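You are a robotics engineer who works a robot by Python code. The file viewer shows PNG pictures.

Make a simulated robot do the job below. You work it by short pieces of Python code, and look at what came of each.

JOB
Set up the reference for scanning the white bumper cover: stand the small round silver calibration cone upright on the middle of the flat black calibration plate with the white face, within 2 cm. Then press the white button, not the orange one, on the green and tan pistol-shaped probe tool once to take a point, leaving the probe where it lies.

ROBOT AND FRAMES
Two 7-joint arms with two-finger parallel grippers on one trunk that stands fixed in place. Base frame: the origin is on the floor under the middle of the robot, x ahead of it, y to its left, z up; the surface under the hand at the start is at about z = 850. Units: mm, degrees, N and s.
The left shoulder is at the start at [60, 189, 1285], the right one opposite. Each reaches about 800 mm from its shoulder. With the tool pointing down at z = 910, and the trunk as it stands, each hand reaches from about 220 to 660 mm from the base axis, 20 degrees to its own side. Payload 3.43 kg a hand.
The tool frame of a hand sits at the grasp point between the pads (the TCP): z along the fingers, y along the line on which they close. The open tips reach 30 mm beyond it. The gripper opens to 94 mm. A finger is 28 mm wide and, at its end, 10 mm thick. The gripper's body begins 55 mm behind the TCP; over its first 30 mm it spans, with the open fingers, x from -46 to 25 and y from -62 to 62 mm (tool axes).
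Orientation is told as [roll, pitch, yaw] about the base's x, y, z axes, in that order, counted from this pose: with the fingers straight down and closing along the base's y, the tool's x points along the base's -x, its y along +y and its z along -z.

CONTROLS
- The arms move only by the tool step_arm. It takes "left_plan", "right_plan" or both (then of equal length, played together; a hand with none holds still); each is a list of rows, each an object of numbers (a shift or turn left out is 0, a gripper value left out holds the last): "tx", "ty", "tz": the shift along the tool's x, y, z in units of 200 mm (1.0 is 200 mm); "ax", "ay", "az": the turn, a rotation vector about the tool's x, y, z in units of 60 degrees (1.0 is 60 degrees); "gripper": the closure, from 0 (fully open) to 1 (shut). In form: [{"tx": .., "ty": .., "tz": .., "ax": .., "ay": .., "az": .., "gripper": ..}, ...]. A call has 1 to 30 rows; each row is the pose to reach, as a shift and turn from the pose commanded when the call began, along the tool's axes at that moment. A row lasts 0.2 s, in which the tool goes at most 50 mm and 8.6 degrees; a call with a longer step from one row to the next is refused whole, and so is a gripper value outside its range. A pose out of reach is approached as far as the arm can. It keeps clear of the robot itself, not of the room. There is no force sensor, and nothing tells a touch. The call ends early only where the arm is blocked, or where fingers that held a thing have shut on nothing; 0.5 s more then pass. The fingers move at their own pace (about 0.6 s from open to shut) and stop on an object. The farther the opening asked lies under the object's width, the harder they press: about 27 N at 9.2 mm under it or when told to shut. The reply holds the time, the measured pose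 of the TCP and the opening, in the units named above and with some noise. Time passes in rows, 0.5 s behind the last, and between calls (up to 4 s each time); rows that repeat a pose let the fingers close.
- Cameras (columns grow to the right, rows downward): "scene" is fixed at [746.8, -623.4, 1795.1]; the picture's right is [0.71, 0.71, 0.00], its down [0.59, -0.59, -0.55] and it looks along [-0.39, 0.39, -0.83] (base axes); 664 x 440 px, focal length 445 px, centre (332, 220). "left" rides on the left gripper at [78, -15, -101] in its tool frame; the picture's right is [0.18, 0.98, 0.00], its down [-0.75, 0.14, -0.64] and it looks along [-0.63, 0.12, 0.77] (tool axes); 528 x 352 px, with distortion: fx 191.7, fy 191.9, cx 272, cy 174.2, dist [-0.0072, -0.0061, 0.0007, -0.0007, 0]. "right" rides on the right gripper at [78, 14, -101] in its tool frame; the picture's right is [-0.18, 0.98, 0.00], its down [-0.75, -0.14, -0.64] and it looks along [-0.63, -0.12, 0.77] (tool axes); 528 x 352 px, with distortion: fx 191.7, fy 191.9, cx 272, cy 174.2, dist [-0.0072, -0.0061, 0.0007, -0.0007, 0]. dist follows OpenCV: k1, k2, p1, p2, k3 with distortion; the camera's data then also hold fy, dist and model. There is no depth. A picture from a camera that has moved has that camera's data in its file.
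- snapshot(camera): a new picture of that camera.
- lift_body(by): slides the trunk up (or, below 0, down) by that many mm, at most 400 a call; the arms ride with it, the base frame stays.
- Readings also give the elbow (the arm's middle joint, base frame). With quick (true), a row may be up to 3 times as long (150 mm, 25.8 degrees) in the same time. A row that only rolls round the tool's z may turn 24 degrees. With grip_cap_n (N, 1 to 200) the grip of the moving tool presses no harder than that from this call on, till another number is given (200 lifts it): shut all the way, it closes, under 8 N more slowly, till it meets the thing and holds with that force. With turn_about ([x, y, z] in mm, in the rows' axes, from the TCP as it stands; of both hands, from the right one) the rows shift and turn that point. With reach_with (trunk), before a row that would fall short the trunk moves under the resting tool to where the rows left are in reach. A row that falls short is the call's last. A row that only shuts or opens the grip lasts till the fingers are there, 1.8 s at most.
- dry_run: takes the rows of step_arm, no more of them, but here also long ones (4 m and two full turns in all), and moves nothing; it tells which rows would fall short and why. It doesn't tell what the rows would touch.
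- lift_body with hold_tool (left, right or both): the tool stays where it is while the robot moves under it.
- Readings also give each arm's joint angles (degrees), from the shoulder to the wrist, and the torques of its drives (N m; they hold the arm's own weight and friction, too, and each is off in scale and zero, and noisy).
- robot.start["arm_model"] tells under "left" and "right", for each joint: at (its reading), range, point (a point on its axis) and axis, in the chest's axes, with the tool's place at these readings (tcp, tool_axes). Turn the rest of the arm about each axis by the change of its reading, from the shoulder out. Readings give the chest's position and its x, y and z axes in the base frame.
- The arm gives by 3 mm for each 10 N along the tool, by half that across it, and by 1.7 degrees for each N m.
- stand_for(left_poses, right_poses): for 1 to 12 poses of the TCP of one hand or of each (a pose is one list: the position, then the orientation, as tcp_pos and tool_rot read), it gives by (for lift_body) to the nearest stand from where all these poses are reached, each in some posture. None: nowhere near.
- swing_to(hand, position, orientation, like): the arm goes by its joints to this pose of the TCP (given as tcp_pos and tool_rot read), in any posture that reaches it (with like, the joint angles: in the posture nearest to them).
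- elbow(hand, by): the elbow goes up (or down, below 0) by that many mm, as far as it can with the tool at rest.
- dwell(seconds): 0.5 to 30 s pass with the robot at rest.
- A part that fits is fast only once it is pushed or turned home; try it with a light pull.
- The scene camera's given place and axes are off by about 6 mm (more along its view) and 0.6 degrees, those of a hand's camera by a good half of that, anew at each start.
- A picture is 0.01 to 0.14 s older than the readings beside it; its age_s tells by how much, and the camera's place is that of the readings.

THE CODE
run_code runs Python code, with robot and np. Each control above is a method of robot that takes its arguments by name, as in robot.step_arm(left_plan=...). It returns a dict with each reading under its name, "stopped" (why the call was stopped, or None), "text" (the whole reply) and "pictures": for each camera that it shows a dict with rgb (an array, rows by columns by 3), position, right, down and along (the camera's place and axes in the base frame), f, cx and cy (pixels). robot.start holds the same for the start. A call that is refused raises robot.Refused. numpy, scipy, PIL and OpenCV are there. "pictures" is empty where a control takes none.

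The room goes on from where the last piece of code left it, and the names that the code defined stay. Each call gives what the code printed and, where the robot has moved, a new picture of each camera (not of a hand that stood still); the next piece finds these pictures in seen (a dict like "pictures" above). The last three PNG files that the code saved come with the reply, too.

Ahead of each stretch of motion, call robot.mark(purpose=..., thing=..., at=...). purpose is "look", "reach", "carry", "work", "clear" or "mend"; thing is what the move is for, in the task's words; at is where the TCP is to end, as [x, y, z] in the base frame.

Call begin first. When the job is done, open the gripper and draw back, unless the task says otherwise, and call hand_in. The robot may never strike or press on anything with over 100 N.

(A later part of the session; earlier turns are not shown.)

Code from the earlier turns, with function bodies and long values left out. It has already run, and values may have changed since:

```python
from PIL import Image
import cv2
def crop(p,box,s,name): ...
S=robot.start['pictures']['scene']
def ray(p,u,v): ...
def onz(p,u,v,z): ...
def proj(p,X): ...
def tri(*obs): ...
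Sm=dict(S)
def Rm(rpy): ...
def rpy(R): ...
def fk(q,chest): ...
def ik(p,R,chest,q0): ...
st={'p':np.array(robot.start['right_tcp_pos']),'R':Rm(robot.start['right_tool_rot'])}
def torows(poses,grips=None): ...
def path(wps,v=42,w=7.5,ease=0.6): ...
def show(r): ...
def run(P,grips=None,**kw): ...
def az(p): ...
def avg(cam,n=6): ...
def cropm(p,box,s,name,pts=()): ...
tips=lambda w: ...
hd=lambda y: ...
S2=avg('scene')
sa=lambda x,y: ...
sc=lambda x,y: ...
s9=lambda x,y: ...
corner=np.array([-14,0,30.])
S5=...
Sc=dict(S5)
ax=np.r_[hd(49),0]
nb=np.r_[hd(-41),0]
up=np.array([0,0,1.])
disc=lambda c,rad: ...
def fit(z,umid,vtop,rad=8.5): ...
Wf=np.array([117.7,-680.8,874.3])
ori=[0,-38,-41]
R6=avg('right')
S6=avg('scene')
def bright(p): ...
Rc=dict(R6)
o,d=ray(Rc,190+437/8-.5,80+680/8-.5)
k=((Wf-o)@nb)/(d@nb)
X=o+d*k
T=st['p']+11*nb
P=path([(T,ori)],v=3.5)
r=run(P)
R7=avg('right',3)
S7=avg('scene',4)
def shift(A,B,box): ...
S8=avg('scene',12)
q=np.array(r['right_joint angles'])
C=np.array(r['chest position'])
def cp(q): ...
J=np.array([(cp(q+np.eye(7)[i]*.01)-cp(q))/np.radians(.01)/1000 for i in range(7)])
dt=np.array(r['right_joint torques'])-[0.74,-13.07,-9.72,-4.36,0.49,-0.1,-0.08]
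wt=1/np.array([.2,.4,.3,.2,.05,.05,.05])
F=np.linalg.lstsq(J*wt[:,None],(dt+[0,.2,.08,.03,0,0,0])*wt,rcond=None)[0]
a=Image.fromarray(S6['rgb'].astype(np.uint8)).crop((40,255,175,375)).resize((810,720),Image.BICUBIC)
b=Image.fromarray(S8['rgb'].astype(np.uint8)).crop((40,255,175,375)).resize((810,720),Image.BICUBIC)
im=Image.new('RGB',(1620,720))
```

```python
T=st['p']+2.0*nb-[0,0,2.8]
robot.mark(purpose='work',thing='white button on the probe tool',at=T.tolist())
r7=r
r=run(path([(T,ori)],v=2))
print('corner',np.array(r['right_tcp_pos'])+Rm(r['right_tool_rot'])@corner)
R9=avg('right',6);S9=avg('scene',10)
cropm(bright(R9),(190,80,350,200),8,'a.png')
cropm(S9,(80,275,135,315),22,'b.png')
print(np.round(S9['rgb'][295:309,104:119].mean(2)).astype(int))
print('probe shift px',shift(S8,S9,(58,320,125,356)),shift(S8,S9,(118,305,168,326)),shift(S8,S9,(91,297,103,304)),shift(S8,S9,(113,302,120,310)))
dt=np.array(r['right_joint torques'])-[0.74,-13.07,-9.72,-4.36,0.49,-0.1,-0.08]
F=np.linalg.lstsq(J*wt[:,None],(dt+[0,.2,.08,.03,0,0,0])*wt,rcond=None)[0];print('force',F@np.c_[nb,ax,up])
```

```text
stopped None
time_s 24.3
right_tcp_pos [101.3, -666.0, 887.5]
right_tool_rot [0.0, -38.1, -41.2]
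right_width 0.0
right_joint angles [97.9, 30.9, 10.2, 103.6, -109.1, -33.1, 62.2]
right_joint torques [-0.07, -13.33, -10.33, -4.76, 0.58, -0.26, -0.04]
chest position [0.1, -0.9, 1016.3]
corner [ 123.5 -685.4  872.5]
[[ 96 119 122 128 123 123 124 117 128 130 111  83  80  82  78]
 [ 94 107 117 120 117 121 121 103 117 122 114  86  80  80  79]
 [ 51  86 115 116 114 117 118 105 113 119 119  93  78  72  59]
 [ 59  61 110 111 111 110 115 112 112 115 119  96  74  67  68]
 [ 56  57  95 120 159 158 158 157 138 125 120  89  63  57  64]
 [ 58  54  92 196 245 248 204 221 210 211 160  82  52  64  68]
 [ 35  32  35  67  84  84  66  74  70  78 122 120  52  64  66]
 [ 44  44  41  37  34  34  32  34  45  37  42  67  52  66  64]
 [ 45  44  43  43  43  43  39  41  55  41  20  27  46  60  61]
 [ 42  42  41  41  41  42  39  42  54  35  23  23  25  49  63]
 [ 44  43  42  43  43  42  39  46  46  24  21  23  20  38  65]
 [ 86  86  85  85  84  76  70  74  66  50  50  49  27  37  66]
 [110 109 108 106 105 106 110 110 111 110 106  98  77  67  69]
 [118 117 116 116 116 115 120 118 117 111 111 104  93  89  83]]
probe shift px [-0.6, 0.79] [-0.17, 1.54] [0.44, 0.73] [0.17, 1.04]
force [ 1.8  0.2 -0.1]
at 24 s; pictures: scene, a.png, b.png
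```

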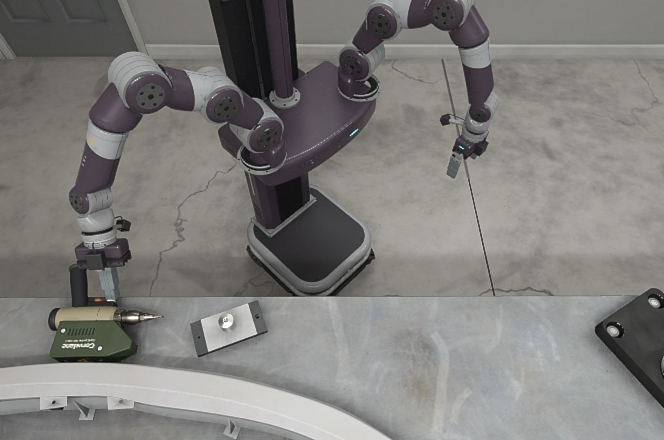

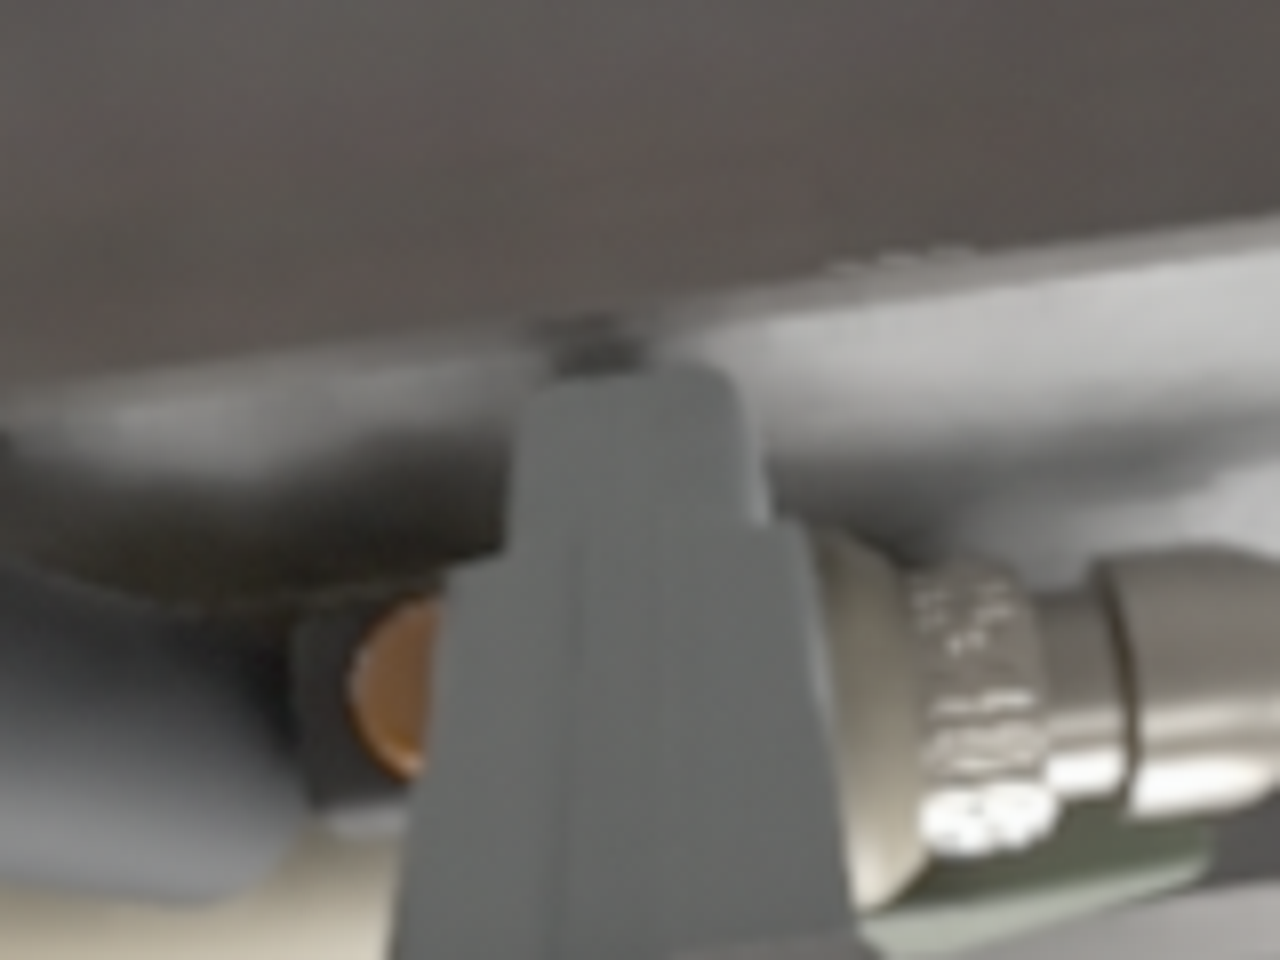

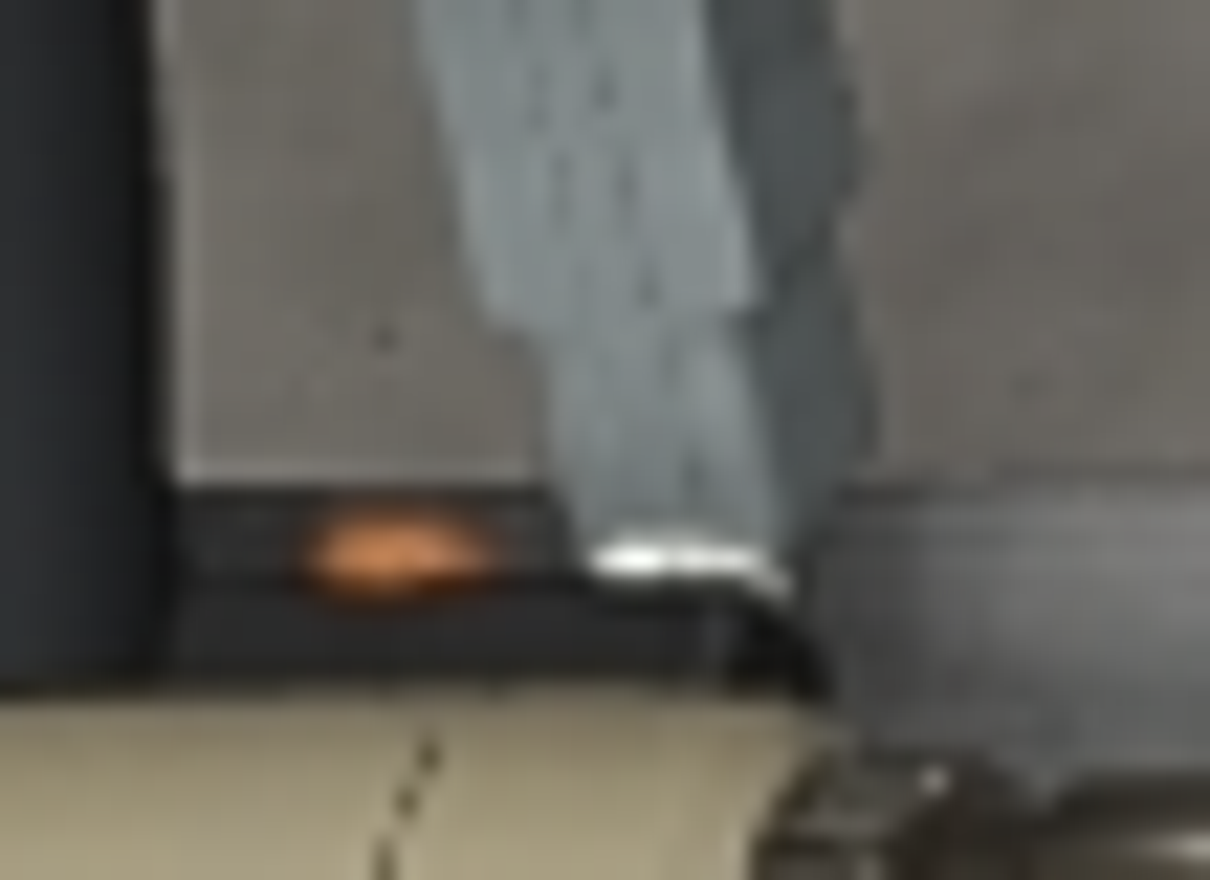

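```python
E=st['p']-90*nb+25*ax+[0,0,120]
robot.mark(purpose='clear',thing='white button on the probe tool',at=E.tolist())
P=path([(st['p']-20*nb+[0,0,4],ori),(E,ori)],v=30)
gr=[0.0 if p[2]>940 else None for p,R in P];print([(p.round(),g) for (p,R),g in zip(P,gr)])
r=run(P,gr)
SA=avg('scene',8);RA=avg('right',4)
cropm(SA,(30,245,290,385),5,'a.png')
cropm(SA,(80,275,135,315),22,'b.png')
cropm(bright(RA),(150,30,480,170),4,'c.png')
print(np.round(SA['rgb'][295:309,104:119].mean(2)).astype(int))
print('probe total px',shift(Sm,SA,(58,320,125,356)),'since release',shift(S9,SA,(58,320,125,356)))
s=lambda x,y:(S2,180+x/12-.5+2.9,290+y/12-.5-.3)
pc=np.mean([onz(*s(*a),861) for a in [(250,353),(815,158),(927,523),(338,742)]],0)
print('cone top - plate middle',onz(*s(550,360),896)-pc,'cone moved',shift(S5,SA,(214,308,240,336)))
```

```text
[(array([  92., -659.,  888.]), None), (array([  82., -648.,  894.]), None), (array([  73., -635.,  904.]), None), (array([  64., -622.,  921.]), None), (array([  57., -610.,  943.]), 0.0), (array([  52., -600.,  967.]), 0.0), (array([  50., -593.,  990.]), 0.0), (array([  50., -589., 1007.]), 0.0)]
stopped None
time_s 26.4
right_tcp_pos [48.0, -588.1, 1006.6]
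right_tool_rot [0.1, -38.3, -40.7]
right_width 94.0
right_joint angles [109.0, 11.5, 3.0, 115.7, -128.1, -47.1, 76.0]
right_joint torques [0.61, -9.45, -8.99, -5.34, 0.71, 0.09, 0.0]
chest position [0.2, -0.6, 1016.2]
[[ 95 103 113 112 112 106 106 105 105 107 105 103 104 103 103]
 [ 98 102 102 100  99  95  96  95  95  94  92  92  92  91  91]
 [ 63  64  61  65  69  70  69  71  74  74  80  81  78  76  79]
 [ 76  76  70  76  93 119 121 124 120  95  87  87  86  88  90]
 [ 81  77  79 157 217 224 224 228 218 204 154  89  76  82  84]
 [ 85  81  91 195 241 247 216 211 190 191 182 136  82  84  87]
 [ 38  37  35  66  81  82  69  68  60  69 127 141  87  84  84]
 [ 45  45  43  37  35  34  34  35  48  36  42  74  82  85  81]
 [ 46  46  45  44  44  43  42  42  56  39  19  26  59  84  78]
 [ 43  43  42  42  42  41  40  42  54  34  21  20  26  60  77]
 [ 44  45  44  44  44  43  40  46  47  24  20  22  17  43  77]
 [ 89  90  90  89  87  79  72  74  68  51  51  51  27  41  78]
 [113 112 112 110 110 110 114 114 114 111 108 100  79  73  76]
 [122 121 121 120 120 119 123 123 120 108 113 106  94  91  85]]
probe total px [-1.7, 2.36] since release [0.01, 0.0]
cone top - plate middle [-0.9  1.4 35. ] cone moved [-0.03, 0.01]
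at 26 s; pictures: scene, right, a.png, b.png, c.png
```

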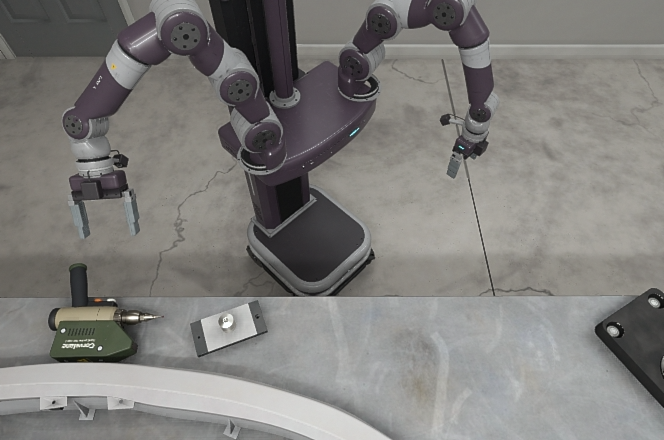

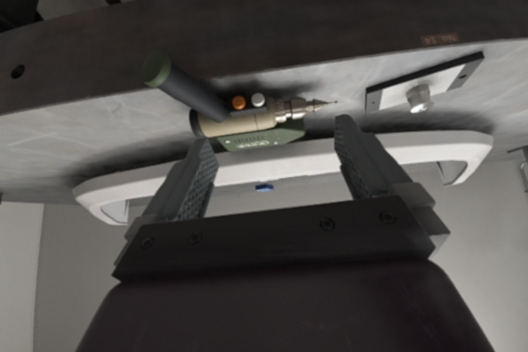

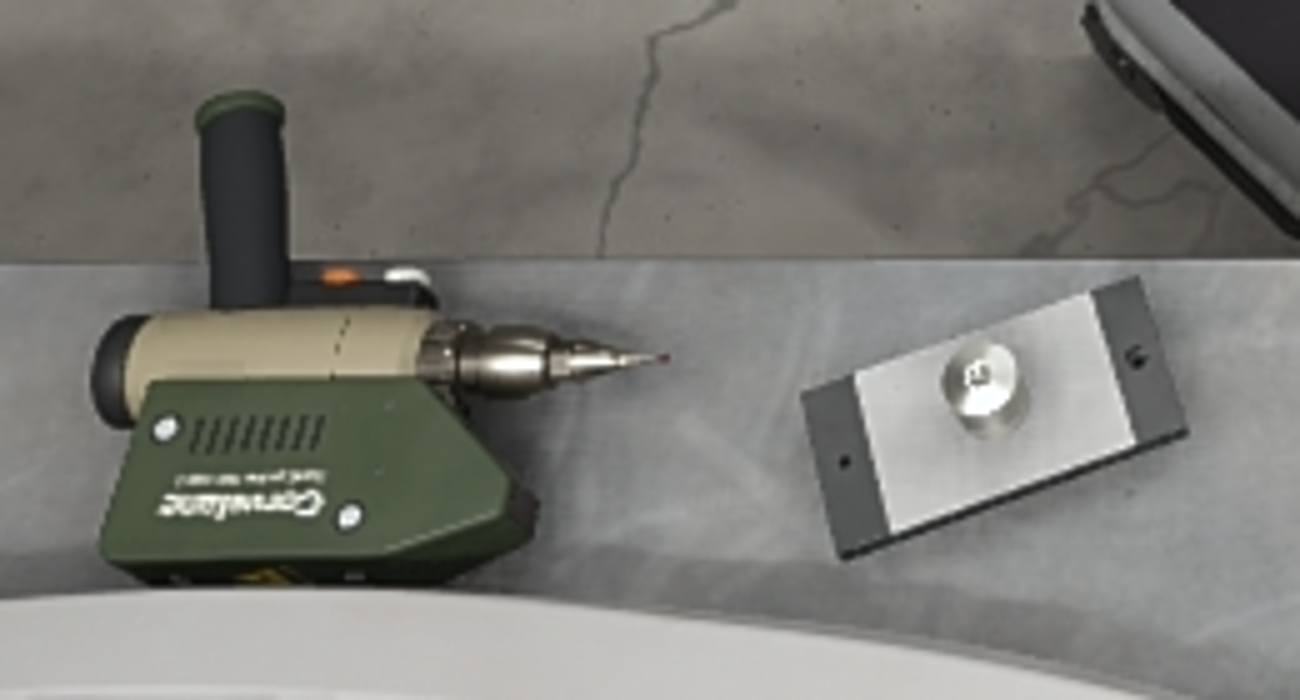

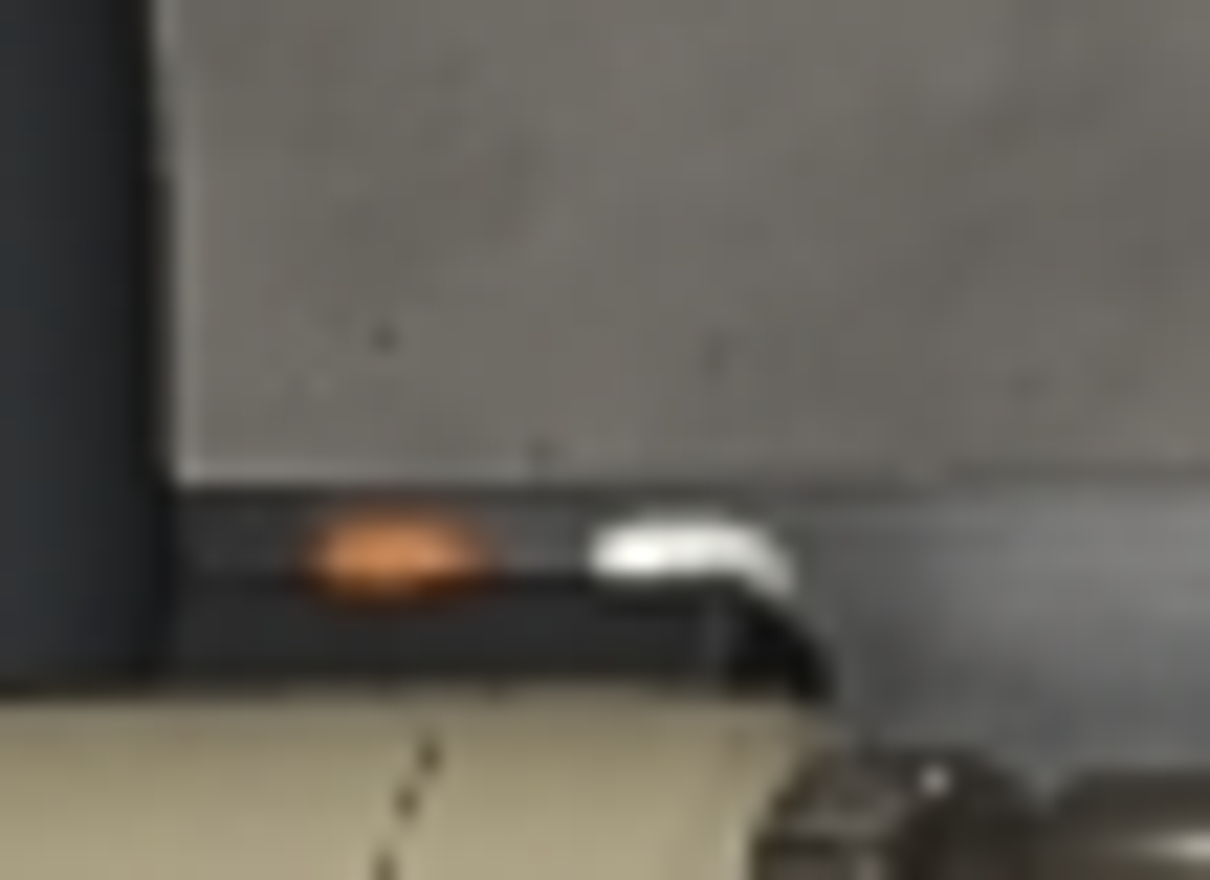

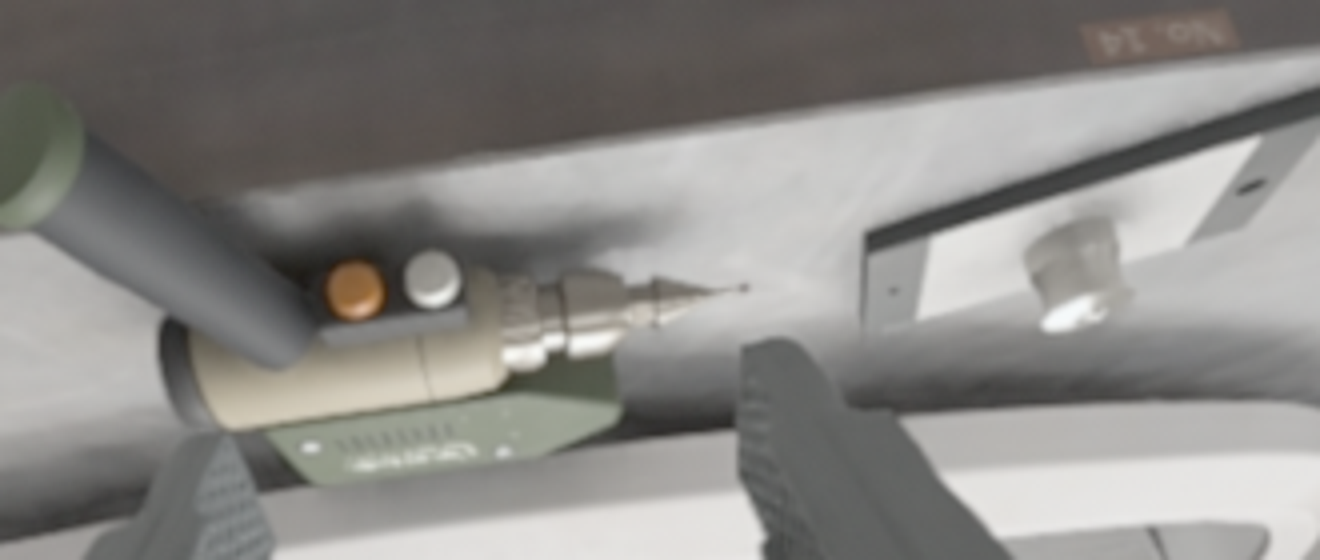

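Request:
hand_in()

```text
Handed in.
```

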